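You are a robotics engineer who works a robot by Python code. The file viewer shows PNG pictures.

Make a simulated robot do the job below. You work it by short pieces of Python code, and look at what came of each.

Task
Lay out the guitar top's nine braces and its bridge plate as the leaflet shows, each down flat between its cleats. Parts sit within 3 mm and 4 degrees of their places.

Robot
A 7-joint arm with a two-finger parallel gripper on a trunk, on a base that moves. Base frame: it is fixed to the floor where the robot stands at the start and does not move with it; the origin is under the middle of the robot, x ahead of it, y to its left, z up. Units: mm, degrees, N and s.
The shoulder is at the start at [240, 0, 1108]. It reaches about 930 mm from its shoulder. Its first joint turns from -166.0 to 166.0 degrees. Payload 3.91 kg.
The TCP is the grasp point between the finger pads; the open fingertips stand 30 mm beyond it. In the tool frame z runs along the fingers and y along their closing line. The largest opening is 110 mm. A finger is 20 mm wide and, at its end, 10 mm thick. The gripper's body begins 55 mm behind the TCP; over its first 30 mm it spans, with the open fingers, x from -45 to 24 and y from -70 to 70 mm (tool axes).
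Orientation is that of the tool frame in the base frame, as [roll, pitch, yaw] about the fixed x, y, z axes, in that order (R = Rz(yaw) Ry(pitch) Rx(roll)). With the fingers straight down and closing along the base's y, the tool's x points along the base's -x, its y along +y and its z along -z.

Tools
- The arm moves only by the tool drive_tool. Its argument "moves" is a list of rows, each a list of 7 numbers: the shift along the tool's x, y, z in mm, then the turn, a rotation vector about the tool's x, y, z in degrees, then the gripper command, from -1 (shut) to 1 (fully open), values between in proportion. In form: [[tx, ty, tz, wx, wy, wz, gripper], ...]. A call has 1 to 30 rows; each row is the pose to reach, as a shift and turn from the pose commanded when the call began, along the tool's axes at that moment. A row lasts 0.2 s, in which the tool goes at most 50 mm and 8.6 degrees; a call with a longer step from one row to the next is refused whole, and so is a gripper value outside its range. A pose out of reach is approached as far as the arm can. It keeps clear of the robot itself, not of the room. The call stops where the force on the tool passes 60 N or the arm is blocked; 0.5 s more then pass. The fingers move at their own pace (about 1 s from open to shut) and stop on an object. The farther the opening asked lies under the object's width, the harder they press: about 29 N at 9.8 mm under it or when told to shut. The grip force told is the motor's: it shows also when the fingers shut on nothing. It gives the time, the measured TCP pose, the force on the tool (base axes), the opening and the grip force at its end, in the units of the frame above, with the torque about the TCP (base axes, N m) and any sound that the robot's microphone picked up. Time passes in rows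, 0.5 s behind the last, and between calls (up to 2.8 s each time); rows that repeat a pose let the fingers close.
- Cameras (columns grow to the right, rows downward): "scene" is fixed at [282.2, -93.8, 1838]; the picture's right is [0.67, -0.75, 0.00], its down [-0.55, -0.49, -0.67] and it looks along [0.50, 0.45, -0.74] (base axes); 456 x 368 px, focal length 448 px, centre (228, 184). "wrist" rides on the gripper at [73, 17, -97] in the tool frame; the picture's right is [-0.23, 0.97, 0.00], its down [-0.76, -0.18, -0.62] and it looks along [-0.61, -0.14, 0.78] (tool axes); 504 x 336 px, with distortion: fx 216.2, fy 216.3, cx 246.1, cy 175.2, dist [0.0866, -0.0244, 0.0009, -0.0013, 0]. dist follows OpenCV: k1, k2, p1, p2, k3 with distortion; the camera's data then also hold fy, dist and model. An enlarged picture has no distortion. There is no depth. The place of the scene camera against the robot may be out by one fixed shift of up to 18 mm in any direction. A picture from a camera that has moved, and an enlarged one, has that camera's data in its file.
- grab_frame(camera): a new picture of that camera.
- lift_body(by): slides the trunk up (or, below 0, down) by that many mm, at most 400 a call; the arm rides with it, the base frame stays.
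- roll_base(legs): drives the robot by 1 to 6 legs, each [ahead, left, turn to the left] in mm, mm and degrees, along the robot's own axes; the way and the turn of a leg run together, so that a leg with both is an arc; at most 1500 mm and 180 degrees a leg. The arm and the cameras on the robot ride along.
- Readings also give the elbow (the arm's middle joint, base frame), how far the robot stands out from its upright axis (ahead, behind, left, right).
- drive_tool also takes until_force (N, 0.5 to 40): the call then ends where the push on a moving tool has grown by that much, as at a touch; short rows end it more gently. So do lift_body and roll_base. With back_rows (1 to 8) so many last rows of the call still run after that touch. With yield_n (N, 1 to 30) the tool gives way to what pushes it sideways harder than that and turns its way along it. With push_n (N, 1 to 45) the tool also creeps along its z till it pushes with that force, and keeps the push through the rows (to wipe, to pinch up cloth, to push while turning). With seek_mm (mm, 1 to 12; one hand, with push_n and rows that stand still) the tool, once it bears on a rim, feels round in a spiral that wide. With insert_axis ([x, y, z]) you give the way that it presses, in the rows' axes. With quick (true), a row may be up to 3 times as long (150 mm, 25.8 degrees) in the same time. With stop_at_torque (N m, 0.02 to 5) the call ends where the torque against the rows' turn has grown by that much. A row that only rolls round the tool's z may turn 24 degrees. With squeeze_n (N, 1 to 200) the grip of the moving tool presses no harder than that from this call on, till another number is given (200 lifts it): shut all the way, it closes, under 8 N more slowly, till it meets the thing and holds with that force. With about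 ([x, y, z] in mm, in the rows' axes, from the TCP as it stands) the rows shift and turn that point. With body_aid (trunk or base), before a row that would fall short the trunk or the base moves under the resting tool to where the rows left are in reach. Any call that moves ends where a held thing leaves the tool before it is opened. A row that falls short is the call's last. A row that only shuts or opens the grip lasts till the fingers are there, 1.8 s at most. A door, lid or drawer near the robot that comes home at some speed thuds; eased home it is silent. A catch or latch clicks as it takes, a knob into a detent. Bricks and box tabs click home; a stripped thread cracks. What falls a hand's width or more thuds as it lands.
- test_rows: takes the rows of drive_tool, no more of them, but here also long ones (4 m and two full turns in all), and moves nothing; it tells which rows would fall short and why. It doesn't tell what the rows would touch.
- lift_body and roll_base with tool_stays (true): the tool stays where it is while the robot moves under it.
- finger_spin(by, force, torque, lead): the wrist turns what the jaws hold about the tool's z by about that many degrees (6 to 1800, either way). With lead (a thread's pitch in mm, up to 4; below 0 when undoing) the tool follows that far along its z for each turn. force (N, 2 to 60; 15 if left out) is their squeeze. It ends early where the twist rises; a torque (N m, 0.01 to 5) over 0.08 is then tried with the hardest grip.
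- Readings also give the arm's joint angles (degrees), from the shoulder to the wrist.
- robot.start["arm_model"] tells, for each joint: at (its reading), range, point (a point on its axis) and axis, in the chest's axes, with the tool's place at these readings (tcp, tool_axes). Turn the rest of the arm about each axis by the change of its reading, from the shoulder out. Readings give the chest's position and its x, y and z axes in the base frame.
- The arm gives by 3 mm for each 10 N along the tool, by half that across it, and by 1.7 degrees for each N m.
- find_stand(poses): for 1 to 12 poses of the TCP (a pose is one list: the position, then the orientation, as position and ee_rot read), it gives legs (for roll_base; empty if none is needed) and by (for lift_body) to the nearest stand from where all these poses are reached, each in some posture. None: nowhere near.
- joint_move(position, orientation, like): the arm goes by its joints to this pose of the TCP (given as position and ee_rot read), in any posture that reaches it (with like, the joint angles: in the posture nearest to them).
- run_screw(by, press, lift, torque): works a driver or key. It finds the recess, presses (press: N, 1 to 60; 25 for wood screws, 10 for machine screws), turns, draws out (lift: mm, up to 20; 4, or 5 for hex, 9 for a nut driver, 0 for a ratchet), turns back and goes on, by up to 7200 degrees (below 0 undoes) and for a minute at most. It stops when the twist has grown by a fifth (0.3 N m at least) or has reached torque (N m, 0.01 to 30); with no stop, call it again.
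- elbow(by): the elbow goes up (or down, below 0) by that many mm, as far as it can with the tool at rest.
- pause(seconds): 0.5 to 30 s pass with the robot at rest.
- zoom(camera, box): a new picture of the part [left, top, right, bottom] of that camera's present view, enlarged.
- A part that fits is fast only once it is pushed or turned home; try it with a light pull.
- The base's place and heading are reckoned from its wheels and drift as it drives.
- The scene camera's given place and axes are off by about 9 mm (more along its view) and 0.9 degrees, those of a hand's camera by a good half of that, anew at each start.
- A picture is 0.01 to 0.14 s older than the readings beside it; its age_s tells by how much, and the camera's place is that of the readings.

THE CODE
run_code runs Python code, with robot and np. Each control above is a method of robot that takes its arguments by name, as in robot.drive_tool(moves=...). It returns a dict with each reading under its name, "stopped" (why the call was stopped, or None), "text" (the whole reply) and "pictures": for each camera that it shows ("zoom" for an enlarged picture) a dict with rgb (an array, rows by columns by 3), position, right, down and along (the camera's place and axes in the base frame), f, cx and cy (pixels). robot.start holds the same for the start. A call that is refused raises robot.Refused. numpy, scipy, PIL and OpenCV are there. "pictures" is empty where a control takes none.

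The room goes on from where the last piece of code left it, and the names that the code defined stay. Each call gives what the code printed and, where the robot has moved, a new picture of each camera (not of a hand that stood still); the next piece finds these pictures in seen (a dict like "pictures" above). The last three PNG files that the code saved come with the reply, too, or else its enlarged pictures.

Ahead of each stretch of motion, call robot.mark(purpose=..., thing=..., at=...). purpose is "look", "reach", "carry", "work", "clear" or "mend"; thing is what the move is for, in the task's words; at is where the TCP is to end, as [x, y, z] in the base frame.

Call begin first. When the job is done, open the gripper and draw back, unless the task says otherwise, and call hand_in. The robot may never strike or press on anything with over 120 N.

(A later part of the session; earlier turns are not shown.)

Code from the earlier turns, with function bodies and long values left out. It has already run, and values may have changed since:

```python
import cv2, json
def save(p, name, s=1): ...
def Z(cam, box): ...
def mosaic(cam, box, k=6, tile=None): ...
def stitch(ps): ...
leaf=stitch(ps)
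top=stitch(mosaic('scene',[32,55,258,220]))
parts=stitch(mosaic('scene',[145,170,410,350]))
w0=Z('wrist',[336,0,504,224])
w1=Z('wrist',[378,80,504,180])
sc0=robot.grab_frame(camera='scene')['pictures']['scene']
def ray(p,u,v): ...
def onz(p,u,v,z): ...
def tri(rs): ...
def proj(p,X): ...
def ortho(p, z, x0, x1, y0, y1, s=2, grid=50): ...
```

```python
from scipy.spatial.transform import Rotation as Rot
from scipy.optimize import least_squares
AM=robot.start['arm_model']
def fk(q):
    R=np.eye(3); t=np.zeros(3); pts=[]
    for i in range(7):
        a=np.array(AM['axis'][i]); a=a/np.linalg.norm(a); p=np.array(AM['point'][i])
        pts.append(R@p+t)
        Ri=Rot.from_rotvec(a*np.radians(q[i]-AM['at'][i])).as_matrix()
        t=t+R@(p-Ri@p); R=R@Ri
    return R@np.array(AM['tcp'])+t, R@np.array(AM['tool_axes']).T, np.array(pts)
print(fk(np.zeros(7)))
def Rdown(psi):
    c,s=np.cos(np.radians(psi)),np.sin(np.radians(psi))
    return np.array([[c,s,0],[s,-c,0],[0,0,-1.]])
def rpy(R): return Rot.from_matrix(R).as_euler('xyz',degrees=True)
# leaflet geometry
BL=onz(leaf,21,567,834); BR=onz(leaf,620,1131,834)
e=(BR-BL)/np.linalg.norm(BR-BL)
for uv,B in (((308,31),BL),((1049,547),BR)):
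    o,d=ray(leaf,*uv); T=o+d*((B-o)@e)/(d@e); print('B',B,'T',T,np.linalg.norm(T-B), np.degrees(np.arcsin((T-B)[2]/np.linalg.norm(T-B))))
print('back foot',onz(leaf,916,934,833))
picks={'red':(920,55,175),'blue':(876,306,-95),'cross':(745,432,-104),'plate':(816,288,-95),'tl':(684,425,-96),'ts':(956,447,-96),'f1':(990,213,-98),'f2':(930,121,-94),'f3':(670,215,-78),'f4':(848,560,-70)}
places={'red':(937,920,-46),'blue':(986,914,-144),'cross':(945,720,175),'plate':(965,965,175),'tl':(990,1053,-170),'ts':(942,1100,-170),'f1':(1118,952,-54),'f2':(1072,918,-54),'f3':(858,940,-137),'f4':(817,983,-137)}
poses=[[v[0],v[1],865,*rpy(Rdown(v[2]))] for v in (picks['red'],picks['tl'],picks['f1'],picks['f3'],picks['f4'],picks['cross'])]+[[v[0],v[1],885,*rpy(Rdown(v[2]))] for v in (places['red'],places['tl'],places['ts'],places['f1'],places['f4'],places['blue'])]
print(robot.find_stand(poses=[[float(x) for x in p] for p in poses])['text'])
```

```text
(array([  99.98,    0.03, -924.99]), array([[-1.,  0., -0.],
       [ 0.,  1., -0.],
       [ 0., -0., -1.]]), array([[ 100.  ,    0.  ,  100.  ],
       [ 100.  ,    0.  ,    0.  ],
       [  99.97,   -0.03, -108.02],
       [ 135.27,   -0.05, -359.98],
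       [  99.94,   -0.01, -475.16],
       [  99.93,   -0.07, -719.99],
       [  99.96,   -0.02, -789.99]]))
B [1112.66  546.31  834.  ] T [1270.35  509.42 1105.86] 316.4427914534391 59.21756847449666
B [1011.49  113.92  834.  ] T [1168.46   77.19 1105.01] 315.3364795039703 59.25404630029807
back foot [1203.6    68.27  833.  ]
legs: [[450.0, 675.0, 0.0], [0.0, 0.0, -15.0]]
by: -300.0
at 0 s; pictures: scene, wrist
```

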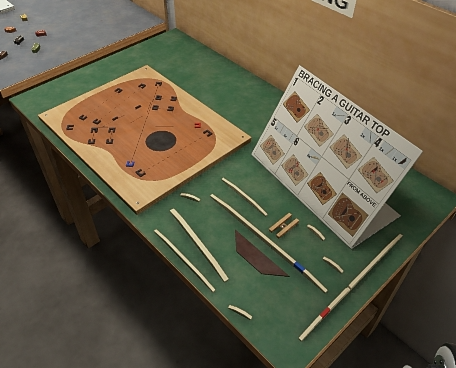

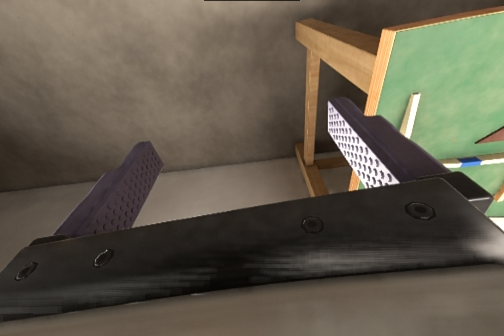

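```python
lo=np.array(AM['range'])[:,0]; hi=np.array(AM['range'])[:,1]
def rotz(a): return Rot.from_euler('z',a,degrees=True).as_matrix()
def Ra(ax,a):
    c,s=np.cos(np.radians(a)),np.sin(np.radians(a))
    K=np.array([[0,-ax[2],ax[1]],[ax[2],0,-ax[0]],[-ax[1],ax[0],0]])
    return np.eye(3)+s*K+(1-c)*K@K
# zero pose axes
def axes0():
    R=np.eye(3); out=[]
    for i in range(7):
        a=np.array(AM['axis'][i]); a/=np.linalg.norm(a); out.append(R@a); R=R@Ra(a,-AM['at'][i])
    return np.round(np.array(out))
AX0=axes0(); print(AX0)
P0=np.array([[100,0,100],[100,0,0],[100,0,-108],[135.3,0,-360],[100,0,-475],[100,0,-720],[100,0,-790.]]); T0=np.array([100,0,-925.]); R0=np.diag([-1.,1,-1])
def fk(q):
    R=np.eye(3); t=np.zeros(3); pts=[]
    for i in range(7):
        p=P0[i]; pts.append(R@p+t); Ri=Ra(AX0[i],q[i]); t=t+R@(p-Ri@p); R=R@Ri
    return R@T0+t,R@R0,np.array(pts)
def ik(pos,R,base,q0,w=0.02,qref=None):
    bx,by,hd,h=base; Rb=rotz(hd); c=np.array([bx,by,0])+Rb@np.array([140,0,h])
    pl=Rb.T@(np.array(pos,float)-c); Rl=Rb.T@R
    qref=q0 if qref is None else qref
    def f(q):
        p,Rr,_=fk(q)
        return np.r_[p-pl,Rot.from_matrix(Rl.T@Rr).as_rotvec()*300,w*(q-qref)]
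    s=least_squares(f,np.clip(q0,lo+1e-3,hi-1e-3),bounds=(lo,hi))
    return s.x,np.linalg.norm(s.fun[:6]),(Rb@fk(s.x)[2].T).T+c
q0=np.array(robot.start['joint angles'])
for base in [(300,600,-5,1108),(300,600,-5,1165),(300,600,-5,1040)]:
    print(base)
    for nm,D,z in (('pick',picks,865),('place',places,885)):
        for k,v in D.items():
            q,er,pts=ik([v[0],v[1],z],Rdown(v[2]),base,np.r_[q0[:6],0],qref=np.r_[q0[:6],0],w=np.array([.02]*6+[0.0]))
            print(nm,k,q.round(0),round(er,1),pts[3].round(0))
```

```text
[[ 0.  0. -1.]
 [ 0. -1.  0.]
 [-0. -0. -1.]
 [ 0. -1.  0.]
 [-0. -0. -1.]
 [-0. -1.  0.]
 [-0. -0. -1.]]
(300, 600, -5, 1108)
pick red [  85.   97. -104.   83.  -90.   74. -172.] 82.3 [ 571.  220. 1142.]
pick blue [ 93.  82. -91. 117. -98.  93. 114.] 0.0 [ 525.  221. 1058.]
pick cross [105.  83. -97. 147. -98.  93. 141.] 13.5 [ 451.  231. 1061.]
pick plate [104.  82. -92. 123. -98.  93. 110.] 0.0 [ 459.  230. 1058.]
pick tl [116.  84. -98. 147. -95.  92. 122.] 47.4 [ 385.  255. 1064.]
pick ts [ 71.  82. -91. 116. -98.  93. 136.] 0.0 [ 659.  242. 1057.]
pick f1 [ 76.  83. -88.  84. -97.  91. 101.] 0.0 [ 629.  231. 1066.]
pick f2 [ 84.  83. -88.  78. -97.  91.  83.] 0.0 [ 583.  222. 1068.]
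pick f3 [129.  83. -93. 126. -97.  92.  70.] 0.0 [ 318.  297. 1061.]
pick f4 [ 69.  81. -94. 140. -99.  94. 136.] 0.0 [ 669.  246. 1052.]
place red [  4.  85. -88.  98. -95.  93. 136.] 0.0 [ 899.  561. 1076.]
place blue [ -12.  124. -147.   84.  -17.   49.  172.] 102.8 [ 849.  638. 1285.]
place cross [ 35.  84. -89. 118. -95.  94. -97.] 0.0 [ 836.  376. 1068.]
place plate [ -4.  85. -88.  86. -95.  92. -90.] 0.0 [ 898.  610. 1080.]
place tl [ -21.   86.  -87.   62.  -95.   91. -113.] 0.0 [ 876.  710. 1087.]
place ts [ -27.   86.  -87.   60.  -95.   91. -108.] 0.0 [ 858.  748. 1088.]
place f1 [-14.  87. -87.  47. -94.  90. 110.] 0.0 [ 888.  673. 1091.]
place f2 [ -3.  86. -87.  70. -95.  91. 121.] 0.0 [ 899.  600. 1085.]
place f3 [  -1.  102. -102.  108.   99.  -75.   59.] 0.0 [ 894.  591. 1178.]
place f4 [  -9.  101. -101.  106.   98.  -76.   65.] 0.0 [ 890.  638. 1170.]
(300, 600, -5, 1165)
pick red [  83.   96. -113.   82.  -90.   66. -172.] 79.8 [ 584.  221. 1189.]
pick blue [  93.   79.  -98.  115. -103.   88.  113.] 0.0 [ 524.  225. 1090.]
pick cross [ 106.   82. -109.  147. -110.   86.  142.] 1.6 [ 445.  235. 1106.]
pick plate [ 104.   80. -100.  122. -104.   87.  109.] 0.0 [ 459.  233. 1094.]
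pick tl [ 116.   84. -112.  147. -109.   84.  124.] 34.0 [ 381.  258. 1113.]
pick ts [  71.   78.  -97.  115. -104.   89.  135.] 0.0 [ 656.  246. 1085.]
pick f1 [  76.   79.  -91.   82. -101.   87.  100.] 0.0 [ 630.  236. 1095.]
pick f2 [  83.   79.  -91.   76. -100.   87.   82.] 0.0 [ 585.  227. 1097.]
pick f3 [ 128.   82. -101.  124. -103.   86.   70.] 0.0 [ 320.  298. 1106.]
pick f4 [  70.   78. -104.  138. -108.   90.  134.] 0.0 [ 662.  250. 1080.]
place red [   4.   79.  -91.   97. -101.   90.  135.] 0.0 [ 894.  561. 1097.]
place blue [ -11.  120. -147.   87.  -19.   43.  172.] 105.7 [ 861.  632. 1322.]
place cross [  36.   78.  -95.  117. -102.   91.  -98.] 0.0 [ 829.  377. 1089.]
place plate [  -4.   80.  -90.   85. -100.   89.  -91.] 0.0 [ 894.  611. 1104.]
place tl [ -21.   82.  -89.   60.  -98.   87. -114.] 0.0 [ 872.  712. 1114.]
place ts [ -28.   82.  -89.   58.  -98.   87. -109.] 0.0 [ 854.  750. 1115.]
place f1 [-15.  82. -88.  45. -97.  86. 109.] 0.0 [ 884.  678. 1119.]
place f2 [ -3.  81. -89.  68. -98.  88. 120.] 0.0 [ 896.  603. 1111.]
place f3 [  -3.   97. -107.  106.   92.  -72.   60.] 0.0 [ 899.  598. 1200.]
place f4 [ -10.   96. -106.  105.   92.  -74.   66.] 0.0 [ 894.  644. 1191.]
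(300, 600, -5, 1040)
pick red [  87.   97.  -94.   84.  -90.   84. -172.] 86.4 [ 563.  220. 1081.]
pick blue [ 92.  86. -83. 117. -90.  98. 115.] 0.0 [ 529.  218. 1019.]
pick cross [103.  84. -81. 147. -84. 100. 143.] 14.4 [ 461.  227. 1009.]
pick plate [103.  85. -83. 124. -90.  99. 111.] 0.0 [ 464.  226. 1015.]
pick tl [114.  83. -80. 147. -81. 102. 125.] 48.6 [ 395.  249. 1004.]
pick ts [ 71.  87. -84. 117. -90.  97. 137.] 0.0 [ 663.  240. 1025.]
pick f1 [ 76.  88. -84.  84. -92.  96. 101.] 0.0 [ 631.  229. 1033.]
pick f2 [ 83.  88. -83.  78. -93.  96.  84.] 0.0 [ 584.  220. 1034.]
pick f3 [128.  84. -82. 126. -90. 101.  71.] 0.0 [ 323.  291. 1004.]
pick f4 [ 68.  87. -83. 140. -87.  97. 137.] 0.0 [ 677.  245. 1023.]
place red [  3.  91. -84.  98. -88.  96. 136.] 0.0 [ 900.  562. 1051.]
place blue [  3.  98. -90.  90.  98. -90.  45.] 0.0 [ 897.  563. 1088.]
place cross [ 35.  90. -82. 118. -86.  97. -97.] 0.0 [ 839.  377. 1046.]
place plate [ -5.  91. -84.  85. -89.  96. -90.] 0.0 [ 899.  611. 1053.]
place tl [ -21.   92.  -85.   61.  -91.   95. -113.] 0.0 [ 875.  712. 1056.]
place ts [ -28.   92.  -85.   59.  -91.   95. -108.] 0.0 [ 858.  750. 1057.]
place f1 [-15.  92. -85.  46. -92.  95. 110.] 0.0 [ 887.  675. 1058.]
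place f2 [ -3.  92. -84.  69. -90.  96. 121.] 0.0 [ 900.  602. 1054.]
place f3 [  0. 108. -96. 107. 106. -79.  57.] 0.0 [ 885.  584. 1146.]
place f4 [ -8. 107. -95. 105. 105. -81.  63.] 0.0 [ 883.  631. 1140.]
at 0 s; pictures: none, as the robot has not moved
```

```python
picks={'red':(920,55,-5),'blue':(876,310,85),'cross':(745,432,76),'plate':(816,288,85),'tl':(684,425,84),'ts':(956,447,84),'f1':(990,213,82),'f2':(930,121,86),'f3':(670,215,102),'f4':(848,560,110)}
places={'red':(937,920,133.6),'blue':(986,914,35.5),'cross':(945,720,-5),'plate':(965,965,175),'tl':(990,1053,10),'ts':(942,1100,10),'f1':(1118,952,126),'f2':(1072,918,126),'f3':(858,940,43),'f4':(817,983,43)}
qn=np.array([60,90,-88,100,-92,95,0.])
for base in [(272,622,0,1108),(265,630,0,1108)]:
    print(base)
    for nm,D,z in (('pick',picks,865),('place',places,885)):
        for k,v in D.items():
            q,er,pts=ik([v[0],v[1],z],Rdown(v[2]),base,qn,w=np.array([.002,.05,.05,.002,.02,.02,0.0]))
            q2,er2,_=ik([v[0],v[1],z+70],Rdown(v[2]),base,qn,w=np.array([.002,.05,.05,.002,.02,.02,0.0]))
            print(nm,k,q.round(0),round(er,1),round(er2,1),pts[3].round(0))
```

```text
(272, 622, 0, 1108)
pick red [ 75.  86. -89.  41. -93.  88. -29.] 0.0 0.0 [ 641.  285. 1086.]
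pick blue [ 95.  86. -93. 108. -95.  89. -72.] 0.0 0.0 [ 518.  261. 1081.]
pick cross [110.  86. -96. 142. -97.  89. -44.] 0.0 0.0 [ 420.  273. 1082.]
pick plate [105.  86. -93. 114. -95.  89. -76.] 0.0 0.0 [ 455.  266. 1081.]
pick tl [123.  87. -98. 147. -98.  89. -59.] 6.6 7.2 [ 348.  301. 1082.]
pick ts [ 76.  86. -93. 108. -95.  89. -51.] 0.0 0.0 [ 634.  283. 1081.]
pick f1 [ 76.  86. -90.  70. -94.  88. -88.] 0.0 0.0 [ 635.  283. 1083.]
pick f2 [  81.   86.  -90.   62.  -93.   88. -105.] 0.0 0.0 [ 602.  272. 1083.]
pick f3 [ 127.   86.  -93.  117.  -95.   89. -112.] 0.0 0.0 [ 323.  315. 1081.]
pick f4 [ 78.  86. -95. 134. -96.  89. -53.] 0.0 0.0 [ 621.  278. 1081.]
place red [ 15.  87. -90.  99. -93.  90. -49.] 0.0 0.0 [ 869.  565. 1091.]
place blue [ 14.  87. -90.  91. -93.  90.  41.] 0.0 0.0 [ 870.  571. 1091.]
place cross [ 45.  87. -91. 115. -93.  90.  75.] 0.0 0.0 [ 791.  393. 1091.]
place plate [  7.  87. -90.  88. -93.  90. -94.] 0.0 0.0 [ 873.  615. 1092.]
place tl [ -9.  88. -89.  65. -93.  90.  65.] 0.0 0.0 [ 861.  715. 1093.]
place ts [-15.  88. -89.  66. -93.  90.  71.] 0.0 0.0 [ 850.  750. 1093.]
place f1 [ -6.  88. -89.  46. -93.  89. -74.] 0.0 0.0 [ 867.  692. 1095.]
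place f2 [  7.  88. -89.  69. -93.  90. -64.] 0.0 0.0 [ 873.  616. 1093.]
place f3 [ 13.  87. -91. 110. -93.  90.  55.] 0.0 0.0 [ 871.  578. 1091.]
place f4 [  5.  87. -91. 110. -93.  90.  62.] 0.0 0.0 [ 873.  626. 1091.]
(265, 630, 0, 1108)
pick red [ 71.  86. -89.  33. -93.  88. -33.] 0.0 0.0 [ 656.  302. 1086.]
pick blue [ 94.  86. -92. 106. -95.  89. -73.] 0.0 0.0 [ 517.  269. 1081.]
pick cross [110.  86. -96. 140. -97.  89. -46.] 0.0 0.0 [ 417.  280. 1082.]
pick plate [104.  86. -93. 111. -95.  89. -77.] 0.0 0.0 [ 455.  273. 1081.]
pick tl [122.  87. -97. 147. -98.  89. -60.] 0.0 0.0 [ 342.  308. 1082.]
pick ts [ 75.  86. -93. 106. -95.  89. -53.] 0.0 0.0 [ 630.  291. 1081.]
pick f1 [ 74.  86. -90.  67. -94.  88. -89.] 0.0 0.0 [ 638.  294. 1083.]
pick f2 [  79.   86.  -90.   58.  -93.   88. -107.] 0.0 0.0 [ 607.  284. 1084.]
pick f3 [ 126.   86.  -93.  115.  -95.   89. -113.] 0.0 0.0 [ 324.  318. 1081.]
pick f4 [ 78.  86. -95. 133. -96.  89. -55.] 0.0 0.0 [ 613.  286. 1081.]
place red [ 16.  87. -90.  99. -93.  90. -50.] 0.0 0.0 [ 861.  566. 1091.]
place blue [ 14.  87. -90.  90. -93.  90.  40.] 0.0 0.0 [ 862.  574. 1091.]
place cross [ 46.  87. -91. 114. -93.  90.  74.] 0.0 0.0 [ 781.  397. 1091.]
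place plate [  8.  87. -90.  87. -93.  90. -95.] 0.0 0.0 [ 866.  617. 1092.]
place tl [ -8.  88. -89.  65. -93.  90.  64.] 0.0 0.0 [ 856.  717. 1093.]
place ts [-14.  88. -89.  66. -93.  90.  70.] 0.0 0.0 [ 845.  751. 1093.]
place f1 [ -5.  88. -89.  45. -93.  89. -76.] 0.0 0.0 [ 860.  699. 1095.]
place f2 [  7.  88. -89.  68. -93.  90. -65.] 0.0 0.0 [ 866.  620. 1093.]
place f3 [ 14.  87. -91. 110. -93.  90.  53.] 0.0 0.0 [ 863.  578. 1091.]
place f4 [  6.  87. -91. 110. -93.  90.  60.] 0.0 0.0 [ 866.  625. 1091.]
at 0 s; pictures: none, as the robot has not moved
```

```python
robot.mark(purpose='reach', thing='red X brace', at=[879,439,1097])
r=robot.roll_base(legs=[[269,622,-0.3]])
print(r['text'])
last=r
```

```text
t: 5.3
position: [882.5, 433.8, 1097.9]
ee_rot: [-180.0, 0.0, 179.5]
contact_force: [1.2, 0.8, 0.0]
ft_torque: [0.0, -0.01, 0.0]
width: 110.1
grasp_force: 0.1
joint angles: [82.9, 98.2, -65.3, 112.3, -72.2, 109.2, -145.8]
elbow: [582.2, 275.7, 1173.4]
trunk travel left (down, up): [-623.0, 60.0]
robot x, y, heading: [268.4, 623.5, -0.4]
stands out: [663.0, 340.0, 340.0, 416.0]
chest position: [411.1, 624.4, 1107.5]
chest axes: [[1.0, -0.007, 0.0], [0.007, 1.0, 0.0003], [0.0, -0.0003, 1.0]]
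at 5 s; pictures: scene, wrist
```

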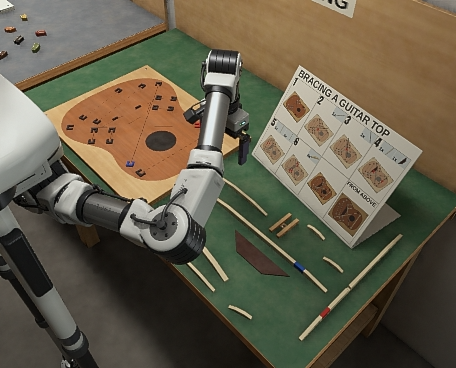

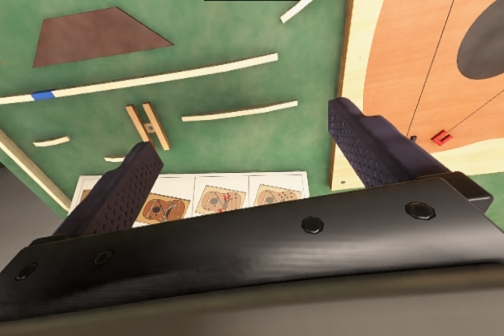

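```python
def pose_of(r):
    return np.array(r['position'],float), Rot.from_euler('xyz',r['ee_rot'],degrees=True).as_matrix()
def cap(cam,box=None,k=4,ov=0.12):
    W,H=(456,368) if cam=='scene' else (504,336)
    if box is None: box=[0,0,W,H if cam=='scene' else 240]
    l,t,r,b=box; l=max(l,0);t=max(t,0);r=min(r,W);b=min(b,H)
    tw,th=W/k,H/k
    nx=max(1,int(np.ceil((r-l-tw)/(tw*(1-ov))))+1); ny=max(1,int(np.ceil((b-t-th)/(th*(1-ov))))+1)
    xs=np.linspace(l,r-tw,nx) if nx>1 else [min(max((l+r-tw)/2,0),W-tw)]
    ys=np.linspace(t,b-th,ny) if ny>1 else [min(max((t+b-th)/2,0),H-th)]
    ps=[Z(cam,[x,y,x+tw,y+th]) for y in ys for x in xs]
    f=(447.7 if cam=='scene' else 216.2)*k
    x0=min(-p['cx']/p['f'] for p in ps); x1=max((p['rgb'].shape[1]-p['cx'])/p['f'] for p in ps)
    y0=min(-p['cy']/p['f'] for p in ps); y1=max((p['rgb'].shape[0]-p['cy'])/p['f'] for p in ps)
    cx=-x0*f; cy=-y0*f; Wt=int((x1-x0)*f); Ht=int((y1-y0)*f)
    ws=[];ms=[]
    for p in ps:
        s=f/p['f']; h,w=p['rgb'].shape[:2]
        # pixel-centre convention: u = index+0.5
        M=np.array([[s,0,cx-s*p['cx']+0.5*s-0.5],[0,s,cy-s*p['cy']+0.5*s-0.5]])
        ws.append(cv2.warpAffine(p['rgb'],M,(Wt,Ht),flags=cv2.INTER_CUBIC,borderMode=cv2.BORDER_REPLICATE))
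        wt=np.minimum.outer(np.minimum(np.arange(h),np.arange(h)[::-1]),np.minimum(np.arange(w),np.arange(w)[::-1])).astype(np.float32)+0.5
        ms.append(cv2.warpAffine(wt,M,(Wt,Ht),flags=cv2.INTER_NEAREST))
    n=len(ps); A=[np.ones(n)*0.05]; bb=[0]
    for i in range(n):
        for j in range(i):
            m=(ms[i]>2)&(ms[j]>2)
            if m.sum()>300:
                a=ws[i][m].astype(float); c=ws[j][m].astype(float); ok=(a.max(1)<235)&(c.max(1)<235)&(a.mean(1)>12)&(c.mean(1)>12)
                if ok.sum()>200:
                    row=np.zeros(n); row[i]=1; row[j]=-1; A.append(row); bb.append(np.log(c[ok].mean()/a[ok].mean()))
    g=np.linalg.lstsq(np.array(A),np.array(bb),rcond=None)[0]; g=np.exp(g-np.median(g))
    acc=np.zeros((Ht,Wt,3),np.float32); sw=np.zeros((Ht,Wt),np.float32)
    for w_,m_,g_ in zip(ws,ms,g):
        m2=np.minimum(m_,25)**2
        acc+=w_*(m2*g_)[...,None].astype(np.float32); sw+=m2
    out=np.clip(acc/np.maximum(sw,1e-6)[...,None],0,255).astype(np.uint8)
    q={k_:v for k_,v in ps[0].items() if k_!='rgb'}; q.update(rgb=out,f=f,cx=cx,cy=cy,valid=sw>0,cam=cam)
    q['tcp']=pose_of(last); q['joints']=np.array(last['joint angles'])
    return q
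V={}
import time; t0=time.time()
V['A']=cap('wrist',k=4); save(V['A'],'A.png'); print(V['A']['rgb'].shape,time.time()-t0)
print({k:v for k,v in V['A'].items() if k not in('rgb','valid')})
```

```text
(928, 1927, 3) 10.920523643493652
{'position': array([ 807.6,  452.3, 1195. ]), 'right': array([ 0.23,  0.97, -0.  ]), 'down': array([ 0.76, -0.18,  0.62]), 'along': array([ 0.6 , -0.15, -0.78]), 'f': 864.8, 'cx': 940.2266090516262, 'cy': 671.1617059891107, 'age_s': 0.041, 'cam': 'wrist', 'tcp': (array([ 882.5,  433.8, 1097.9]), array([[-1.  ,  0.01, -0.  ],
       [ 0.01,  1.  , -0.  ],
       [ 0.  , -0.  , -1.  ]])), 'joints': array([  82.9,   98.2,  -65.3,  112.3,  -72.2,  109.2, -145.8])}
at 5 s; pictures: A.png
```

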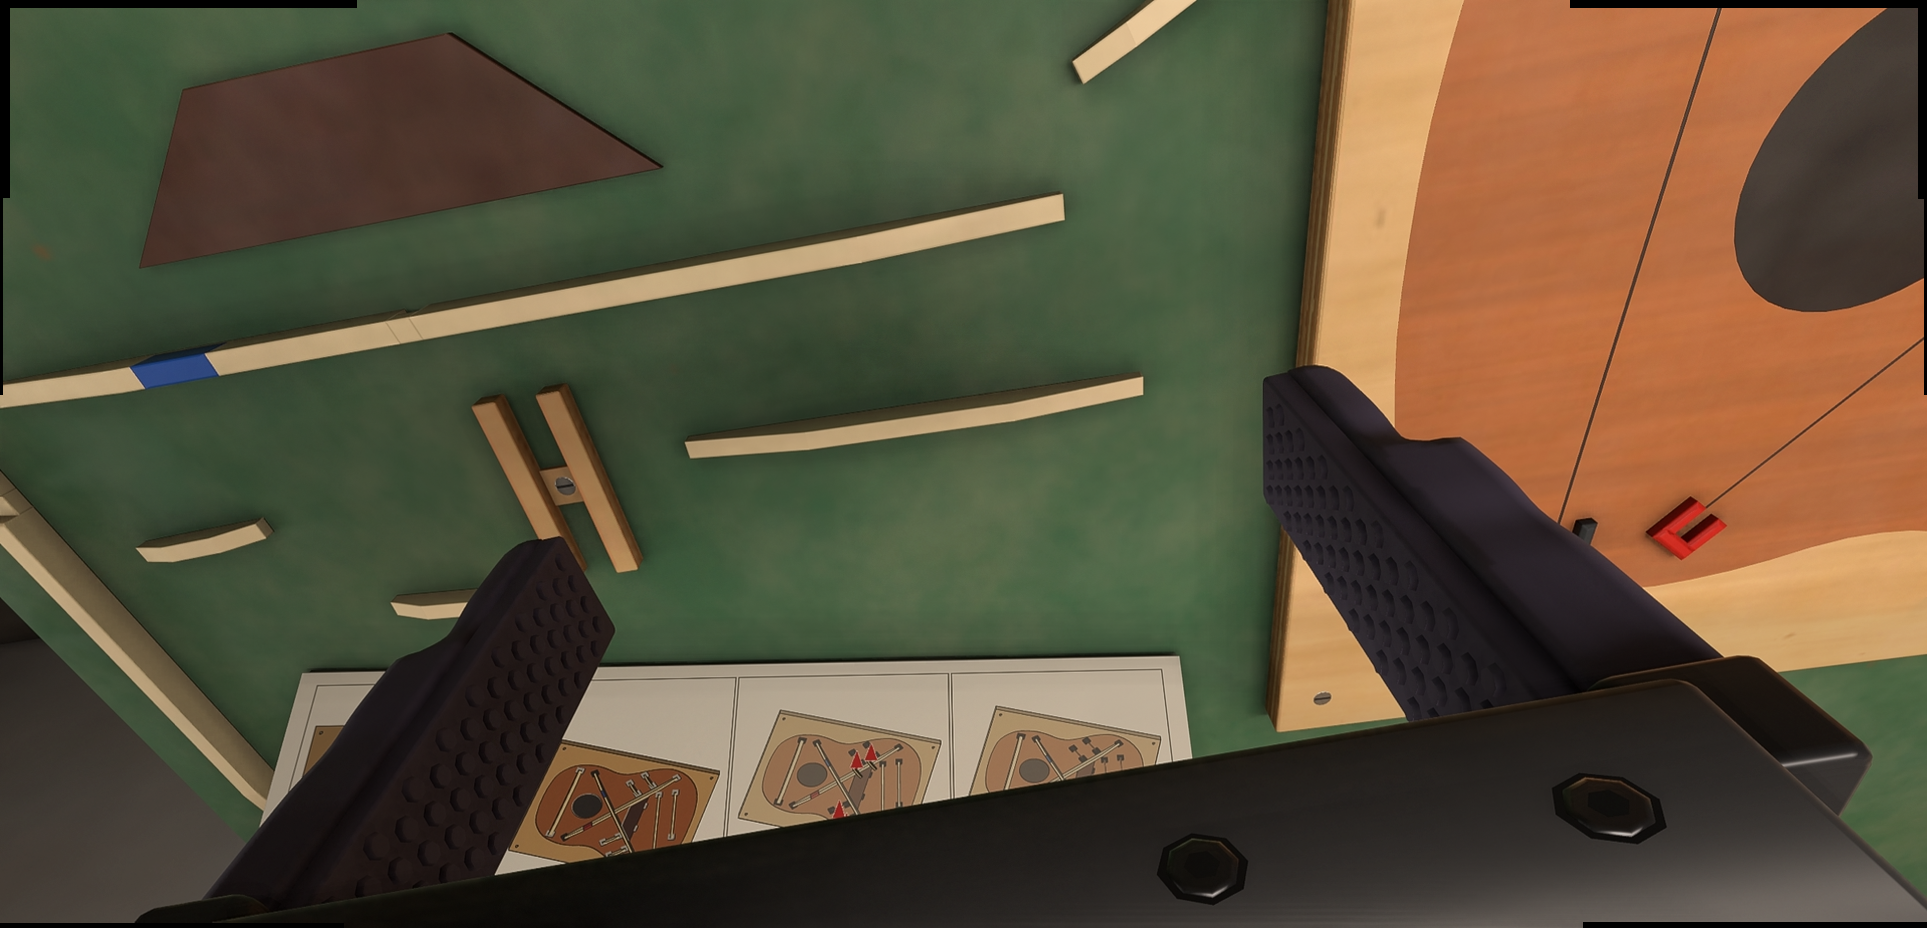

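```python
from scipy.interpolate import PchipInterpolator
# nominal hand-eye from the pictures, to read the tool's axes more finely than ee_rot
def camR(p): 
    M=np.stack([p['right'],p['down'],p['along']],1); U,_,Vt=np.linalg.svd(M); return U@Vt
def psi_of(R): return np.degrees(np.arctan2(R[1,0],R[0,0]))
def wrap(a): return (a+180)%360-180
grip_now=110.
LOG=[]
def plan(wps,v=40,w=7.5,ease=True,nmin=2):
    """wps: list of (x,y,z,psi,opening); psi is absolute, unwrapped relative to now. Returns rows."""
    p0,R0_=pose_of(last); ps0=psi_of(R0_)
    W=np.array([[*p0,ps0,grip_now]]+[list(x) for x in wps],float)
    W[0,3]=W[1,3]+wrap(ps0-W[1,3]) if abs(wrap(ps0-W[1,3]))<170 else W[0,3]
    seg=np.maximum(np.linalg.norm(np.diff(W[:,:3],axis=0),axis=1)/v,np.abs(np.diff(W[:,3]))/w); seg=np.maximum(seg,1e-3)
    s=np.r_[0,np.cumsum(seg)]
    f=PchipInterpolator(s,W,axis=0) if len(W)>2 else (lambda t: W[0]+np.outer(np.atleast_1d(t)/s[-1],W[1]-W[0]))
    tt=np.linspace(0,s[-1],400); D=f(tt)
    ds=np.maximum(np.linalg.norm(np.diff(D[:,:3],axis=0),axis=1)/v,np.abs(np.diff(D[:,3]))/w)+1e-9; S=np.r_[0,np.cumsum(ds)]
    L=S[-1]; ta=min(2.0,np.sqrt(L)) if ease else 0
    n=max(nmin,int(np.ceil(L+ta))); t=np.arange(1,n+1,dtype=float)
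    if ease:
        ta=min(ta,n/2); vm=L/(n-ta)
        u=np.where(t<ta,vm*t*t/(2*ta),np.where(t>n-ta,L-vm*(n-t)**2/(2*ta),vm*(t-ta/2)))
    else: u=L*t/n
    D=f(np.interp(u,S,tt))
    tilt0=Rot.from_matrix(R0_@Rdown(ps0).T).as_rotvec()
    rows=[]
    for d,uu in zip(D,u/L):
        R=Rot.from_rotvec(tilt0*(1-uu)).as_matrix()@Rdown(d[3])
        rv=Rot.from_matrix(R0_.T@R).as_rotvec(degrees=True)
        rows.append([*(R0_.T@(d[:3]-p0)),*rv,np.clip(d[4]/55-1,-1,1)])
    return [[float(round(x,4)) for x in r] for r in rows]
def drive(rows,quiet=False,**kw):
    global last,grip_now
    r=robot.drive_tool(moves=rows,**kw); last=r; grip_now=(rows[-1][6]+1)*55
    LOG.append({k:v for k,v in r.items() if k!='pictures'})
    p,R=pose_of(r)
    if not quiet: print('rows',len(rows),'t',r['t'],'pos',p,'psi %.2f'%psi_of(R),'rot',r['ee_rot'],'F',r['contact_force'],'T',r['ft_torque'],'w',r['width'],'gf',r['grasp_force'],'q',r['joint angles'],'chest',r['chest position'],'stopped',r['stopped'])
    extra=[l for l in r['text'].split('\n') if not any(l.startswith(k) for k in ('t:','position','ee_rot','contact_force','ft_torque','width','grasp_force','joint angles','elbow','trunk','robot x','stands','chest'))]
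    if extra: print('  ',extra)
    return r
rows=plan([(893,250,1030,87,70)])
print(robot.test_rows(moves=rows)['text'])
robot.mark(purpose='reach', thing='red X brace', at=[920,55,865])
r=drive(rows)
V['B']=cap('wrist',k=4); save(V['B'],'B.png')
```

```text
every row is in reach
rows 15 t 8.8 pos [ 893.3  251.  1028.9] psi 87.10 rot [179.9, -0.2, 87.1] F [0.3, -0.1, 0.3] T [0.02, -0.01, 0.03] w 69.8 gf 0.2 q [91.9, 106.8, -87.7, 92.6, -72.9, 91.3, -86.1] chest [410.1, 624.3, 1108.0] stopped None
   ["joints allow a turn about the tool's z of: [60.0, -80.0]"]
at 9 s; pictures: scene, wrist, B.png
```

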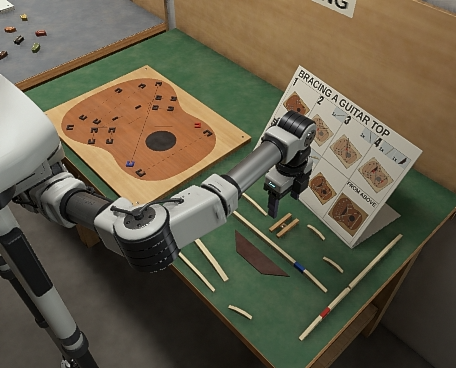

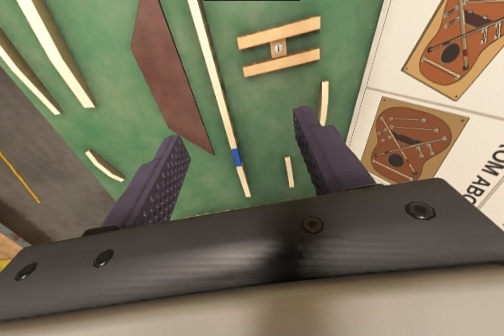

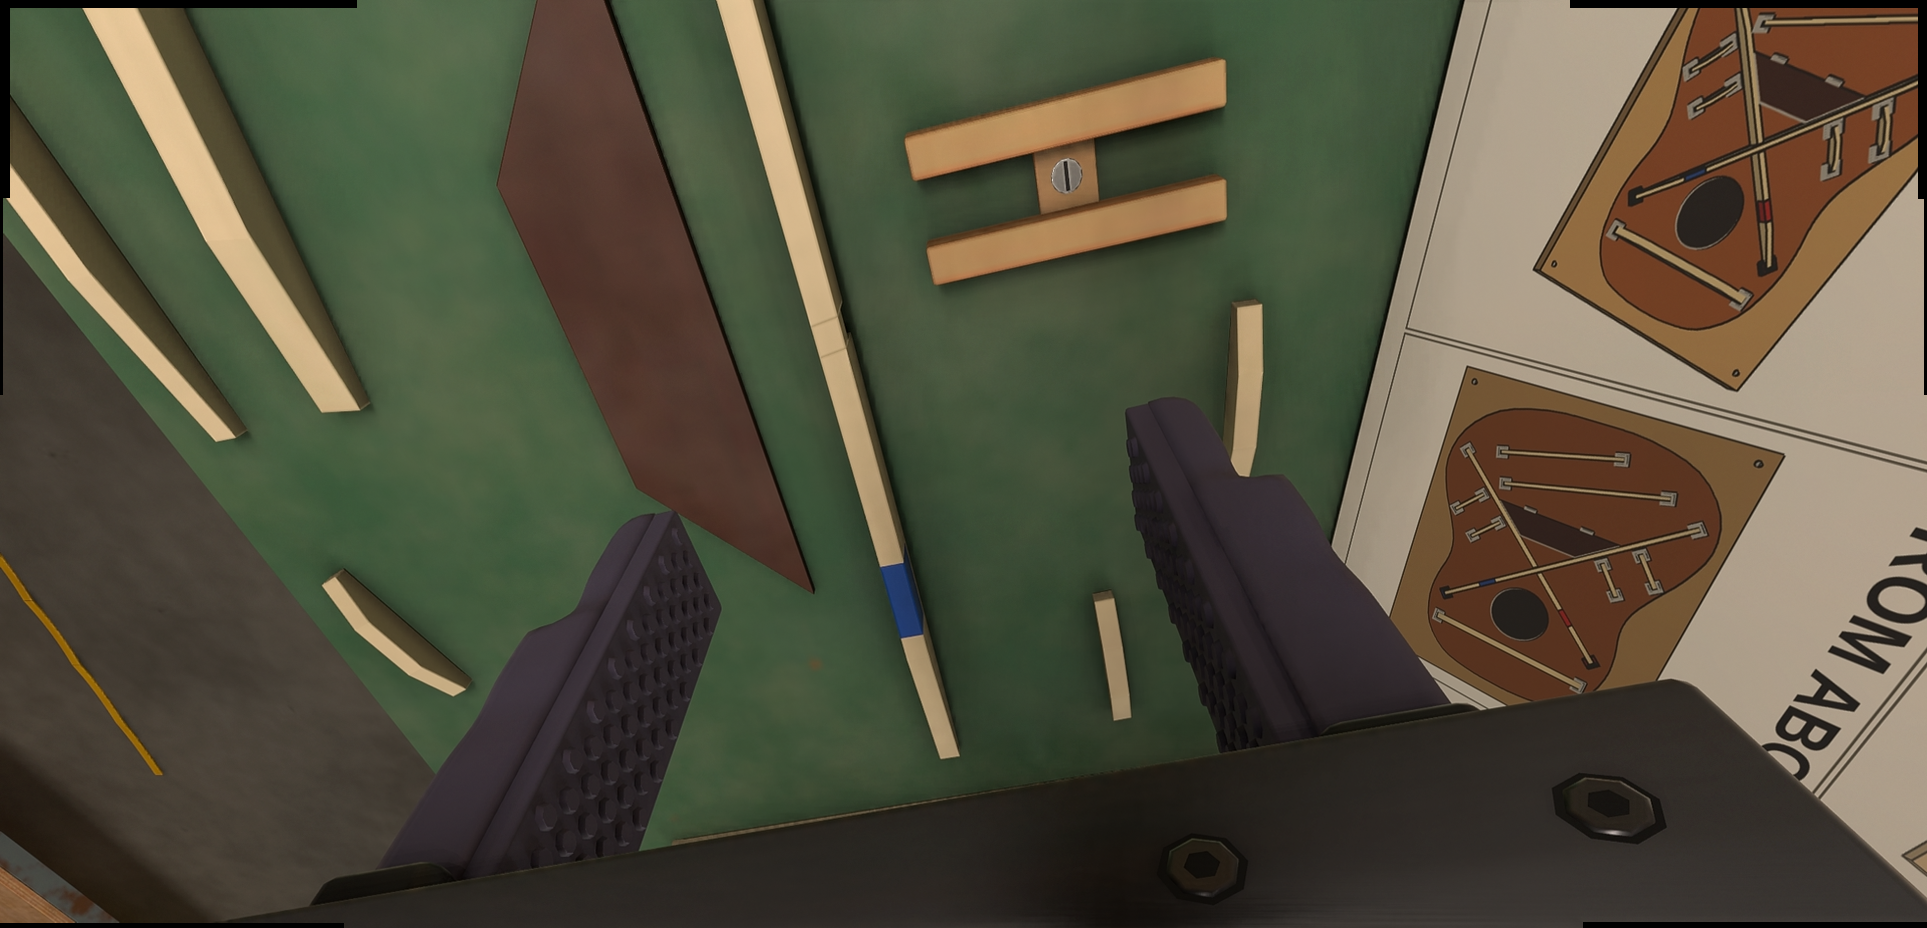

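```python
A_,B_=V['A'],V['B']
for nm,a,b,c in [('screw',(565,485),(1066,175),(834,336)),('platetip',(139.5,267.5),(812,593),(867,637)),('pl2',(183,90),(637,488),(701,621)),('pl3',(448,33.5),(498,185),(548,485)),('stain',(41,252),(815,664),(913,711))]:
    X,e=tri([ray(A_,*a),ray(B_,*b)]); print(nm,X,np.round(e,2),onz(parts,*c,X[2]))
rows=plan([(920,55,960,-5,45)])
print(len(rows),robot.test_rows(moves=rows)['text'])
```

```text
screw [927.59 276.61 884.39] [6.2 6.2] [918.04 274.54 884.39]
platetip [820.69 172.34 875.35] [6.23 6.23] [810.04 175.45 875.35]
pl2 [781.75 225.71 876.07] [6.25 6.25] [770.34 230.49 876.07]
pl3 [789.12 312.51 877.52] [6.41 6.41] [777.93 320.31 877.52]
stain [808.43 138.7  869.94] [6.17 6.17] [797.93 142.91 869.94]
15 every row is in reach
at 9 s; pictures: scene, wrist
```

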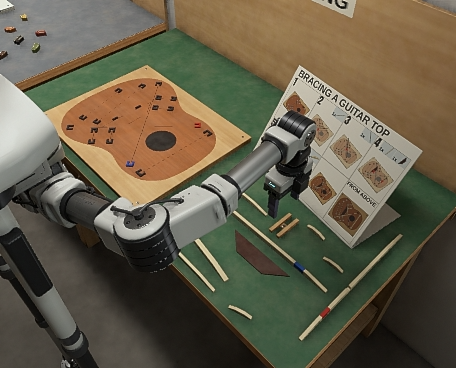

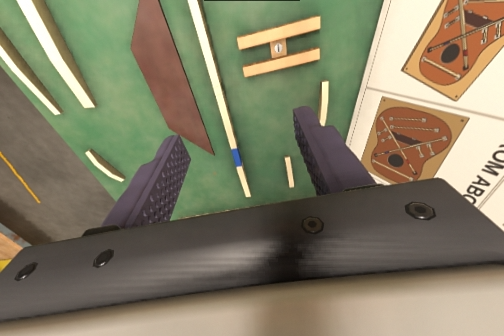

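```python
# nominal hand-eye
def nominal(p):
    t,R=p['tcp']; return R.T@camR(p), R.T@(p['position']-t)
for k in 'AB': print(nominal(V[k]))
for k,w in (('A',110.1),('B',69.8)):
    p=V[k]; t,R=p['tcp']
    pts=np.array([[10,-w/2,30],[-10,-w/2,30],[10,w/2,30],[-10,w/2,30]])
    print(proj(p,pts@R.T+t))
def crop(p,u,v,r=40,s=5):
    im=p['rgb']; u=int(round(u)); v=int(round(v))
    pad=cv2.copyMakeBorder(im,r,r,r,r,cv2.BORDER_CONSTANT)
    c=pad[v:v+2*r,u:u+2*r]; c=cv2.resize(c,None,fx=s,fy=s,interpolation=cv2.INTER_CUBIC)
    return c
def sheet(items,name,r=20,s=8,cols=5,gain=1.0):
    ims=[]
    for it in items:
        p,u,v=it[:3]; c=np.clip(crop(p,u,v,r,s)*gain,0,255).astype(np.uint8)
        x=int((u-round(u)+r)*s); y=int((v-round(v)+r)*s)
        cv2.drawMarker(c,(x,y),(255,0,255),cv2.MARKER_CROSS,9,1)
        cv2.putText(c,(it[3] if len(it)>3 else '')+' %.1f,%.1f'%(u,v),(3,14),0,0.45,(255,255,0),1); c[:,-1]=255; c[-1]=255
        ims.append(c)
    while len(ims)%cols: ims.append(np.zeros_like(ims[0]))
    save(np.vstack([np.hstack(ims[i:i+cols]) for i in range(0,len(ims),cols)]),name)
sheet([(A_,557,537),(A_,614,629),(A_,1264,378),(A_,1264,492),(B_,676,511),(B_,721,607),(B_,1127,410),(B_,1135,510)],'s.png',r=50,s=4,cols=4,gain=2.2)
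```

```text
(array([[-0.22, -0.76, -0.61],
       [ 0.97, -0.17, -0.14],
       [ 0.  , -0.62,  0.78]]), array([ 75.06,  17.85, -97.1 ]))
(array([[-0.23, -0.76, -0.61],
       [ 0.97, -0.18, -0.14],
       [-0.  , -0.62,  0.78]]), array([ 74.02,  15.66, -96.62]))
[[ 614.61  574.73]
 [ 663.12  663.82]
 [1270.84  439.22]
 [1269.99  549.06]]
[[ 732.57  544.34]
 [ 773.69  637.88]
 [1152.33  455.27]
 [1161.56  562.41]]
at 9 s; pictures: s.png
```

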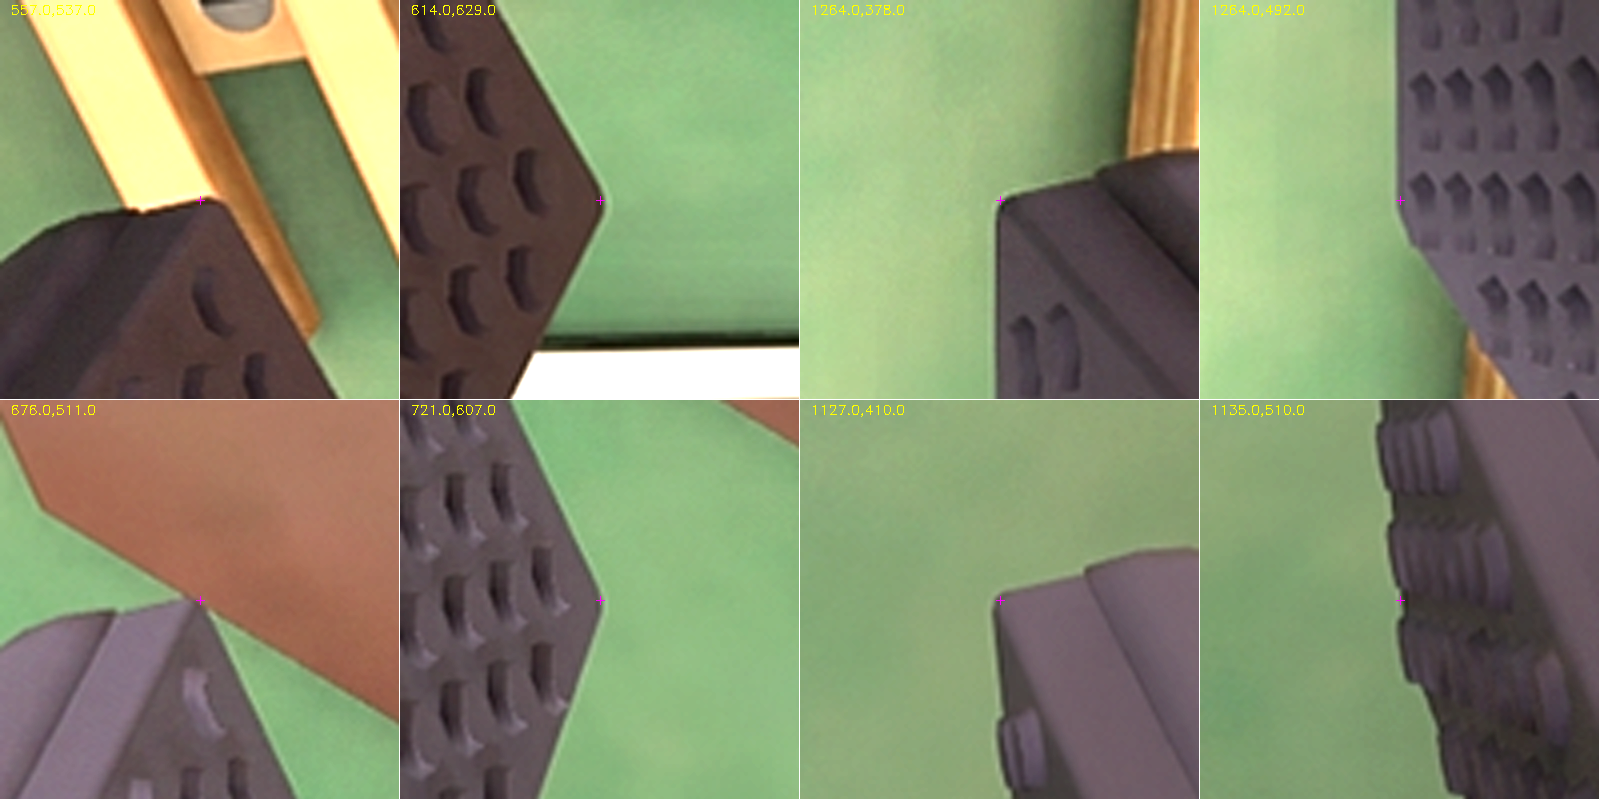

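```python
HE_R0=Rot.from_matrix(np.diag([-1.,1,-1]).T@camR(robot.start['pictures']['wrist'])).as_matrix(); HE_t0=np.array([73.,17,-97])
print(HE_R0)
def rv(v): return Rot.from_rotvec(np.radians(v)).as_matrix()
def tcp_meas(p):
    # average of the TCP reading and the one implied by the camera's data
    t,R=p['tcp']; R2=camR(p)@HE_R0.T; t2=p['position']-R2@HE_t0
    Rm=Rot.from_matrix([R,R2]).mean().as_matrix()
    return (t+t2)/2,Rm
for k in 'AB':
    p=V[k]; R2=camR(p)@HE_R0.T; print(k,p['tcp'][0],rpy(p['tcp'][1]),p['position']-R2@HE_t0,rpy(R2))
def pj(p,Rc,tc,X):
    Y=(np.atleast_2d(X)-tc)@Rc
    return np.stack([p['cx']+p['f']*Y[:,0]/Y[:,2],p['cy']+p['f']*Y[:,1]/Y[:,2]],1)
obs={
 'screw':[('A',565,485),('B',1066,175),('parts',834,336)],
 'ptip':[('A',139.5,267.5),('B',812,593),('parts',867,637)],
 'pl2':[('A',183,90),('B',637,488),('parts',701,621)],
 'pl3':[('A',448,33.5),('B',498,185),('parts',548,485)],
 'pl4':[('A',661,167.5),('parts',541,356)],
 'stain':[('A',41,252),('B',815,664),('parts',913,711)],
 'b1':[('A',146,389),('B',923,635),('parts',962,597)],
 'b2':[('A',218,375),('B',903,563),('parts',906,548)],
 'bend':[('B',959,756),('parts',1095,722)],
 'bend2':[('A',1064,219),('parts',404,144)],
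 'ts1':[('A',690,458),('parts',735,267)],
 'ts2':[('A',1143,394),('parts',470,46)],
 'cr':[('B',322,412),('parts',479,670)],
 'tl':[('B',216,441),('parts',412,730)],
 'f3':[('B',452,696),('parts',635,896)],
 'f2':[('A',149,562),('B',1131,717),('parts',1190,607)],
 'bs':[('A',1322,698),('top',1265,491)],
 'bc':[('A',1278,731),('top',1315,495)],
}
V['parts']=parts; V['top']=top
fing=[('A',(10,-1,30),560,535),('A',(-10,-1,30),616,630),('A',(10,1,30),1263,377),('A',(-10,1,30),1264,497),('B',(10,-1,30),676,509.5),('B',(-10,-1,30),722.5,608),('B',(10,1,30),1125,409)]
wid={'A':110.0,'B':69.9}
names=list(obs); SR0=camR(parts); St0=parts['position']
def unpack(x):
    he=(HE_R0@rv(x[3:6]),HE_t0+x[:3]); cams={}
    cams['parts']=cams['top']=(SR0@rv(x[9:12]),St0+x[6:9])
    for i,k in enumerate('AB'):
        t,R=tcp_meas(V[k]); d=x[12+6*i:18+6*i]; t=t+d[:3]; R=rv(d[3:])@R
        cams[k]=(R@he[0],t+R@he[1])
    return he,cams,x[24:27],x[27:].reshape(-1,3)
def res(x):
    he,cams,fg,P=unpack(x); r=[]
    for n,X in zip(names,P):
        for k,u,v in obs[n]: r+=list((pj(V[k],*cams[k],X)[0]-(u,v))/1.0)
    for k,(a,b,c),u,v in fing:
        r+=list((pj(V[k],*he,[a*(1+fg[2]/10),b*(wid[k]/2+fg[0]),c+fg[1]])[0]-(u,v))/1.0)
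    r+=list(x[:3]/6)+list(x[3:6]/0.6)+list(x[6:9]/15)+list(x[9:12]/1)
    for i in range(2): r+=list(x[12+6*i:15+6*i]/0.6)+list(x[15+6*i:18+6*i]/0.12)
    r+=[fg[0]/1,fg[1]/1,fg[2]/0.5]
    i=names.index; r+=[(P[i('ptip')][2]-P[i('pl3')][2])/0.1,(P[i('pl2')][2]-P[i('pl4')][2])/0.1,(P[i('ptip')][2]-P[i('pl2')][2])/0.1,(P[i('bend')][2]-P[i('bend2')][2])/0.1]
    return np.array(r)
x0=np.r_[np.zeros(27),np.concatenate([onz(V[obs[n][-1][0]],*obs[n][-1][1:],840) for n in names])]
s=least_squares(res,x0,loss='soft_l1'); x=s.x
print(s.cost,'he',x[:6],'scene',x[6:12],'views',x[12:24],'fg',x[24:27])
for n,X in zip(names,x[27:].reshape(-1,3)): print(n,X)
print(res(x).round(1))
C=np.linalg.inv(s.jac.T@s.jac); print(np.sqrt(np.diag(C))[:30])
he,cams,_,_=unpack(x)
def withcam(p,Rc,tc):
    q=dict(p); q.update(position=tc,right=Rc[:,0],down=Rc[:,1],along=Rc[:,2]); return q
pc=withcam(parts,*cams['parts'])
zt=x[27:].reshape(-1,3)[names.index('stain')][2]
print('red ends',onz(pc,930,1015,zt+5),onz(pc,1538,389,zt+5),'notch',onz(pc,1222,704,zt+15))
```

```text
[[-0.23 -0.76 -0.61]
 [ 0.97 -0.18 -0.14]
 [-0.   -0.62  0.78]]
A [ 882.5  433.8 1097.9] [-180.     0.   179.5] [ 880.24  434.73 1097.83] [-179.91   -0.15  179.66]
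B [ 893.3  251.  1028.9] [179.9  -0.2  87.1] [ 892.08  252.02 1028.55] [179.84  -0.16  87.07]
9.56468397205013 he [-9.17  2.47  2.65  0.22  0.24  0.3 ] scene [  8.92  -3.14 -17.    -0.06   0.4   -1.08] views [-0.01  0.17 -0.09  0.02  0.02 -0.06 -0.   -0.17  0.11 -0.01 -0.    0.05] fg [ 0.68 -0.12 -0.23]
screw [938.59 267.13 862.18]
ptip [826.28 163.21 862.23]
pl2 [785.98 217.69 862.22]
pl3 [793.05 307.1  862.22]
pl4 [841.63 355.02 862.22]
stain [813.96 130.23 858.53]
b1 [861.51 142.7  874.09]
b2 [863.64 173.22 875.18]
bend [855.93  72.76 864.76]
bend2 [888.34 482.91 864.77]
ts1 [938.77 322.91 863.8 ]
ts2 [955.67 503.07 865.6 ]
cr [706.7  268.31 864.02]
tl [668.78 269.71 864.31]
f3 [675.8  159.54 864.31]
f2 [927.39  73.65 864.01]
bs [1118.92  570.06  878.03]
bc [1135.92  549.77  877.24]
[ 0.6  0.6  0.1  0.6 -1.7  0.2  0.2 -0.4  0.5 -0.  -0.   0.3  0.   0.   0.   0.  -0.   0.  -0.3  0.3 -0.6 -0.4  1.   0.3 -0.2  0.1 -0.2 -0.2  0.2 -0.1 -0.2
  0.2  0.1 -0.  -0.3 -0.5  0.  -0.6  0.8 -0.4  0.3  0.5 -0.4  0.2 -0.1  0.2  0.2  0.4 -0.3 -0.1  0.4 -0.   0.3  0.6  0.1 -0.6  0.5 -0.4 -0.1  0.2 -0.3  0.1
  0.1  0.1 -0.2 -0.1  0.3  0.2 -0.7 -0.2 -0.3 -0.2  0.4  0.  -0.5  0.   0.4 -0.4 -0.2  0.1  0.1  0.2 -0.1  0.2 -0.2 -0.5  0.2 -0.6  0.7  0.  -0.4  0.2  0.5
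  0.4 -0.2 -0.2 -0.2 -0.3  0.   0.2 -0.4 -0.4 -1.5  0.4  0.4  0.4  0.4  0.5  0.6 -0.2 -1.1 -0.1  0.4 -1.1 -0.   0.3 -0.2  0.1  0.2 -0.5 -0.  -0.3  0.2 -0.1
 -0.   0.4  0.7 -0.1 -0.5  0.1  0.   0.  -0.1]
[0.67 0.5  1.23 0.21 0.17 0.08 5.72 4.57 6.11 0.24 0.25 0.2  0.57 0.61 0.57 0.11 0.12 0.11 0.57 0.61 0.57 0.12 0.12 0.11 0.29 1.   0.09 0.77 0.97 2.52]
red ends [714.38  50.12 863.53] [1127.65   20.94  863.53] notch [891.9   38.49 873.53]
at 9 s; pictures: none, as the robot has not moved
```

```python
# track the commanded pose myself, as single readings carry about 1 mm of noise
CMD=[np.array([892.9,251.0,1029.2]),Rot.from_euler('xyz',[179.92,-0.12,87.05],degrees=True).as_matrix()]
def plan(wps,v=40,w=7.5,ease=True,nmin=2,tilt=(0,0)):
    p0,R0_=CMD; ps0=psi_of(R0_)
    W=np.array([[*p0,ps0,grip_now]]+[list(x) for x in wps],float)
    W[0,3]=W[1,3]+wrap(ps0-W[1,3])
    seg=np.maximum(np.linalg.norm(np.diff(W[:,:3],axis=0),axis=1)/v,np.abs(np.diff(W[:,3]))/w); seg=np.maximum(seg,1e-3)
    s=np.r_[0,np.cumsum(seg)]
    f=PchipInterpolator(s,W,axis=0) if len(W)>2 else (lambda t: W[0]+np.outer(np.atleast_1d(t)/s[-1],W[1]-W[0]))
    tt=np.linspace(0,s[-1],400); D=f(tt)
    ds=np.maximum(np.linalg.norm(np.diff(D[:,:3],axis=0),axis=1)/v,np.abs(np.diff(D[:,3]))/w)+1e-9; S=np.r_[0,np.cumsum(ds)]
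    L=S[-1]; ta=min(2.0,np.sqrt(L)) if ease else 0
    n=max(nmin,int(np.ceil(L+ta))); t=np.arange(1,n+1,dtype=float)
    if ease:
        ta=min(max(ta,1e-3),n/2); vm=L/(n-ta)
        u=np.where(t<ta,vm*t*t/(2*ta),np.where(t>n-ta,L-vm*(n-t)**2/(2*ta),vm*(t-ta/2)))
    else: u=L*t/n
    D=f(np.interp(u,S,tt))
    tilt0=Rot.from_matrix(R0_@Rdown(ps0).T).as_rotvec(); tilt1=np.radians([tilt[0],tilt[1],0])
    rows=[]
    for d,uu in zip(D,u/L):
        R=Rot.from_rotvec(tilt0*(1-uu)+tilt1*uu).as_matrix()@Rdown(d[3])
        rvv=Rot.from_matrix(R0_.T@R).as_rotvec(degrees=True)
        rows.append([*(R0_.T@(d[:3]-p0)),*rvv,np.clip(d[4]/55-1,-1,1)])
    return [[float(round(x,4)) for x in r] for r in rows]
def drive(rows,**kw):
    global last,grip_now
    r=robot.drive_tool(moves=rows,**kw); last=r; grip_now=(rows[-1][6]+1)*55
    p,R=pose_of(r)
    if r['stopped'] is None:
        e=np.array(rows[-1]); CMD[0]=CMD[0]+CMD[1]@e[:3]; CMD[1]=CMD[1]@rv(e[3:6])
    else: print('!!! stopped; CMD not updated')
    L_={k:v for k,v in r.items() if k!='pictures'}; L_['cmd']=(CMD[0].copy(),CMD[1].copy()); LOG.append(L_)
    print('rows',len(rows),'t',r['t'],'pos',p,'psi %.2f'%psi_of(R),'| read-cmd',p-CMD[0],Rot.from_matrix(R@CMD[1].T).as_rotvec(degrees=True))
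    if 'wrist' in r['pictures']:
        pw=r['pictures']['wrist']; R2=camR(pw)@HE_R0.T; print('   cam-cmd',pw['position']-R2@HE_t0-CMD[0],Rot.from_matrix(R2@CMD[1].T).as_rotvec(degrees=True))
    print('   F',r['contact_force'],'T',r['ft_torque'],'w',r['width'],'gf',r['grasp_force'],'q',r['joint angles'],'chest',r['chest position'],'stopped',r['stopped'])
    extra=[l for l in r['text'].split('\n') if not any(l.startswith(k) for k in ('t:','position','ee_rot','contact_force','ft_torque','width','grasp_force','joint angles','elbow','trunk','robot x','stands','chest'))]
    if extra: print('  ',extra)
    return r
print(robot.test_rows(moves=plan([(909,36.4,965,-4,40),(909,36.4,891,-4,40)]))['text'])
rows=plan([(905,90,1000,15,45),(909,36.4,965,-4,40)])
print(robot.test_rows(moves=rows)['text'])
```

```text
every row is in reach
every row is in reach
at 9 s; pictures: scene, wrist
```

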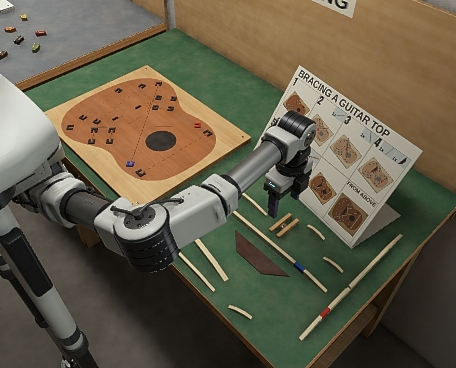

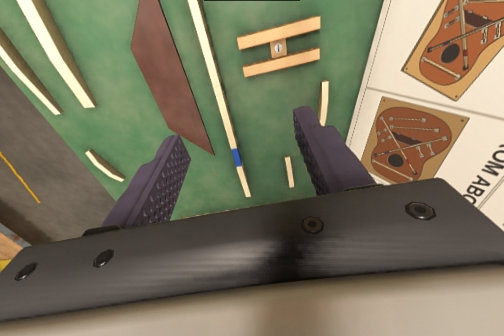

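```python
r=drive(plan([(909,36.4,965,-4,40)]))
V['C']=cap('wrist',k=4); save(V['C'],'C.png')
```

```text
rows 15 t 12.7 pos [908.8  35.9 966.5] psi -3.80 | read-cmd [-0.2 -0.5  1.5] [0.01 0.2  0.2 ]
   F [0.4, 0.6, 0.1] T [0.03, 0.02, -0.03] w 40.0 gf 0.1 q [70.5, 98.5, -102.0, 30.7, -75.5, 91.4, -37.1] chest [410.1, 624.3, 1108.0] stopped None
   ["joints allow a turn about the tool's z of: [210.0, -130.0]"]
at 13 s; pictures: scene, wrist, C.png
```

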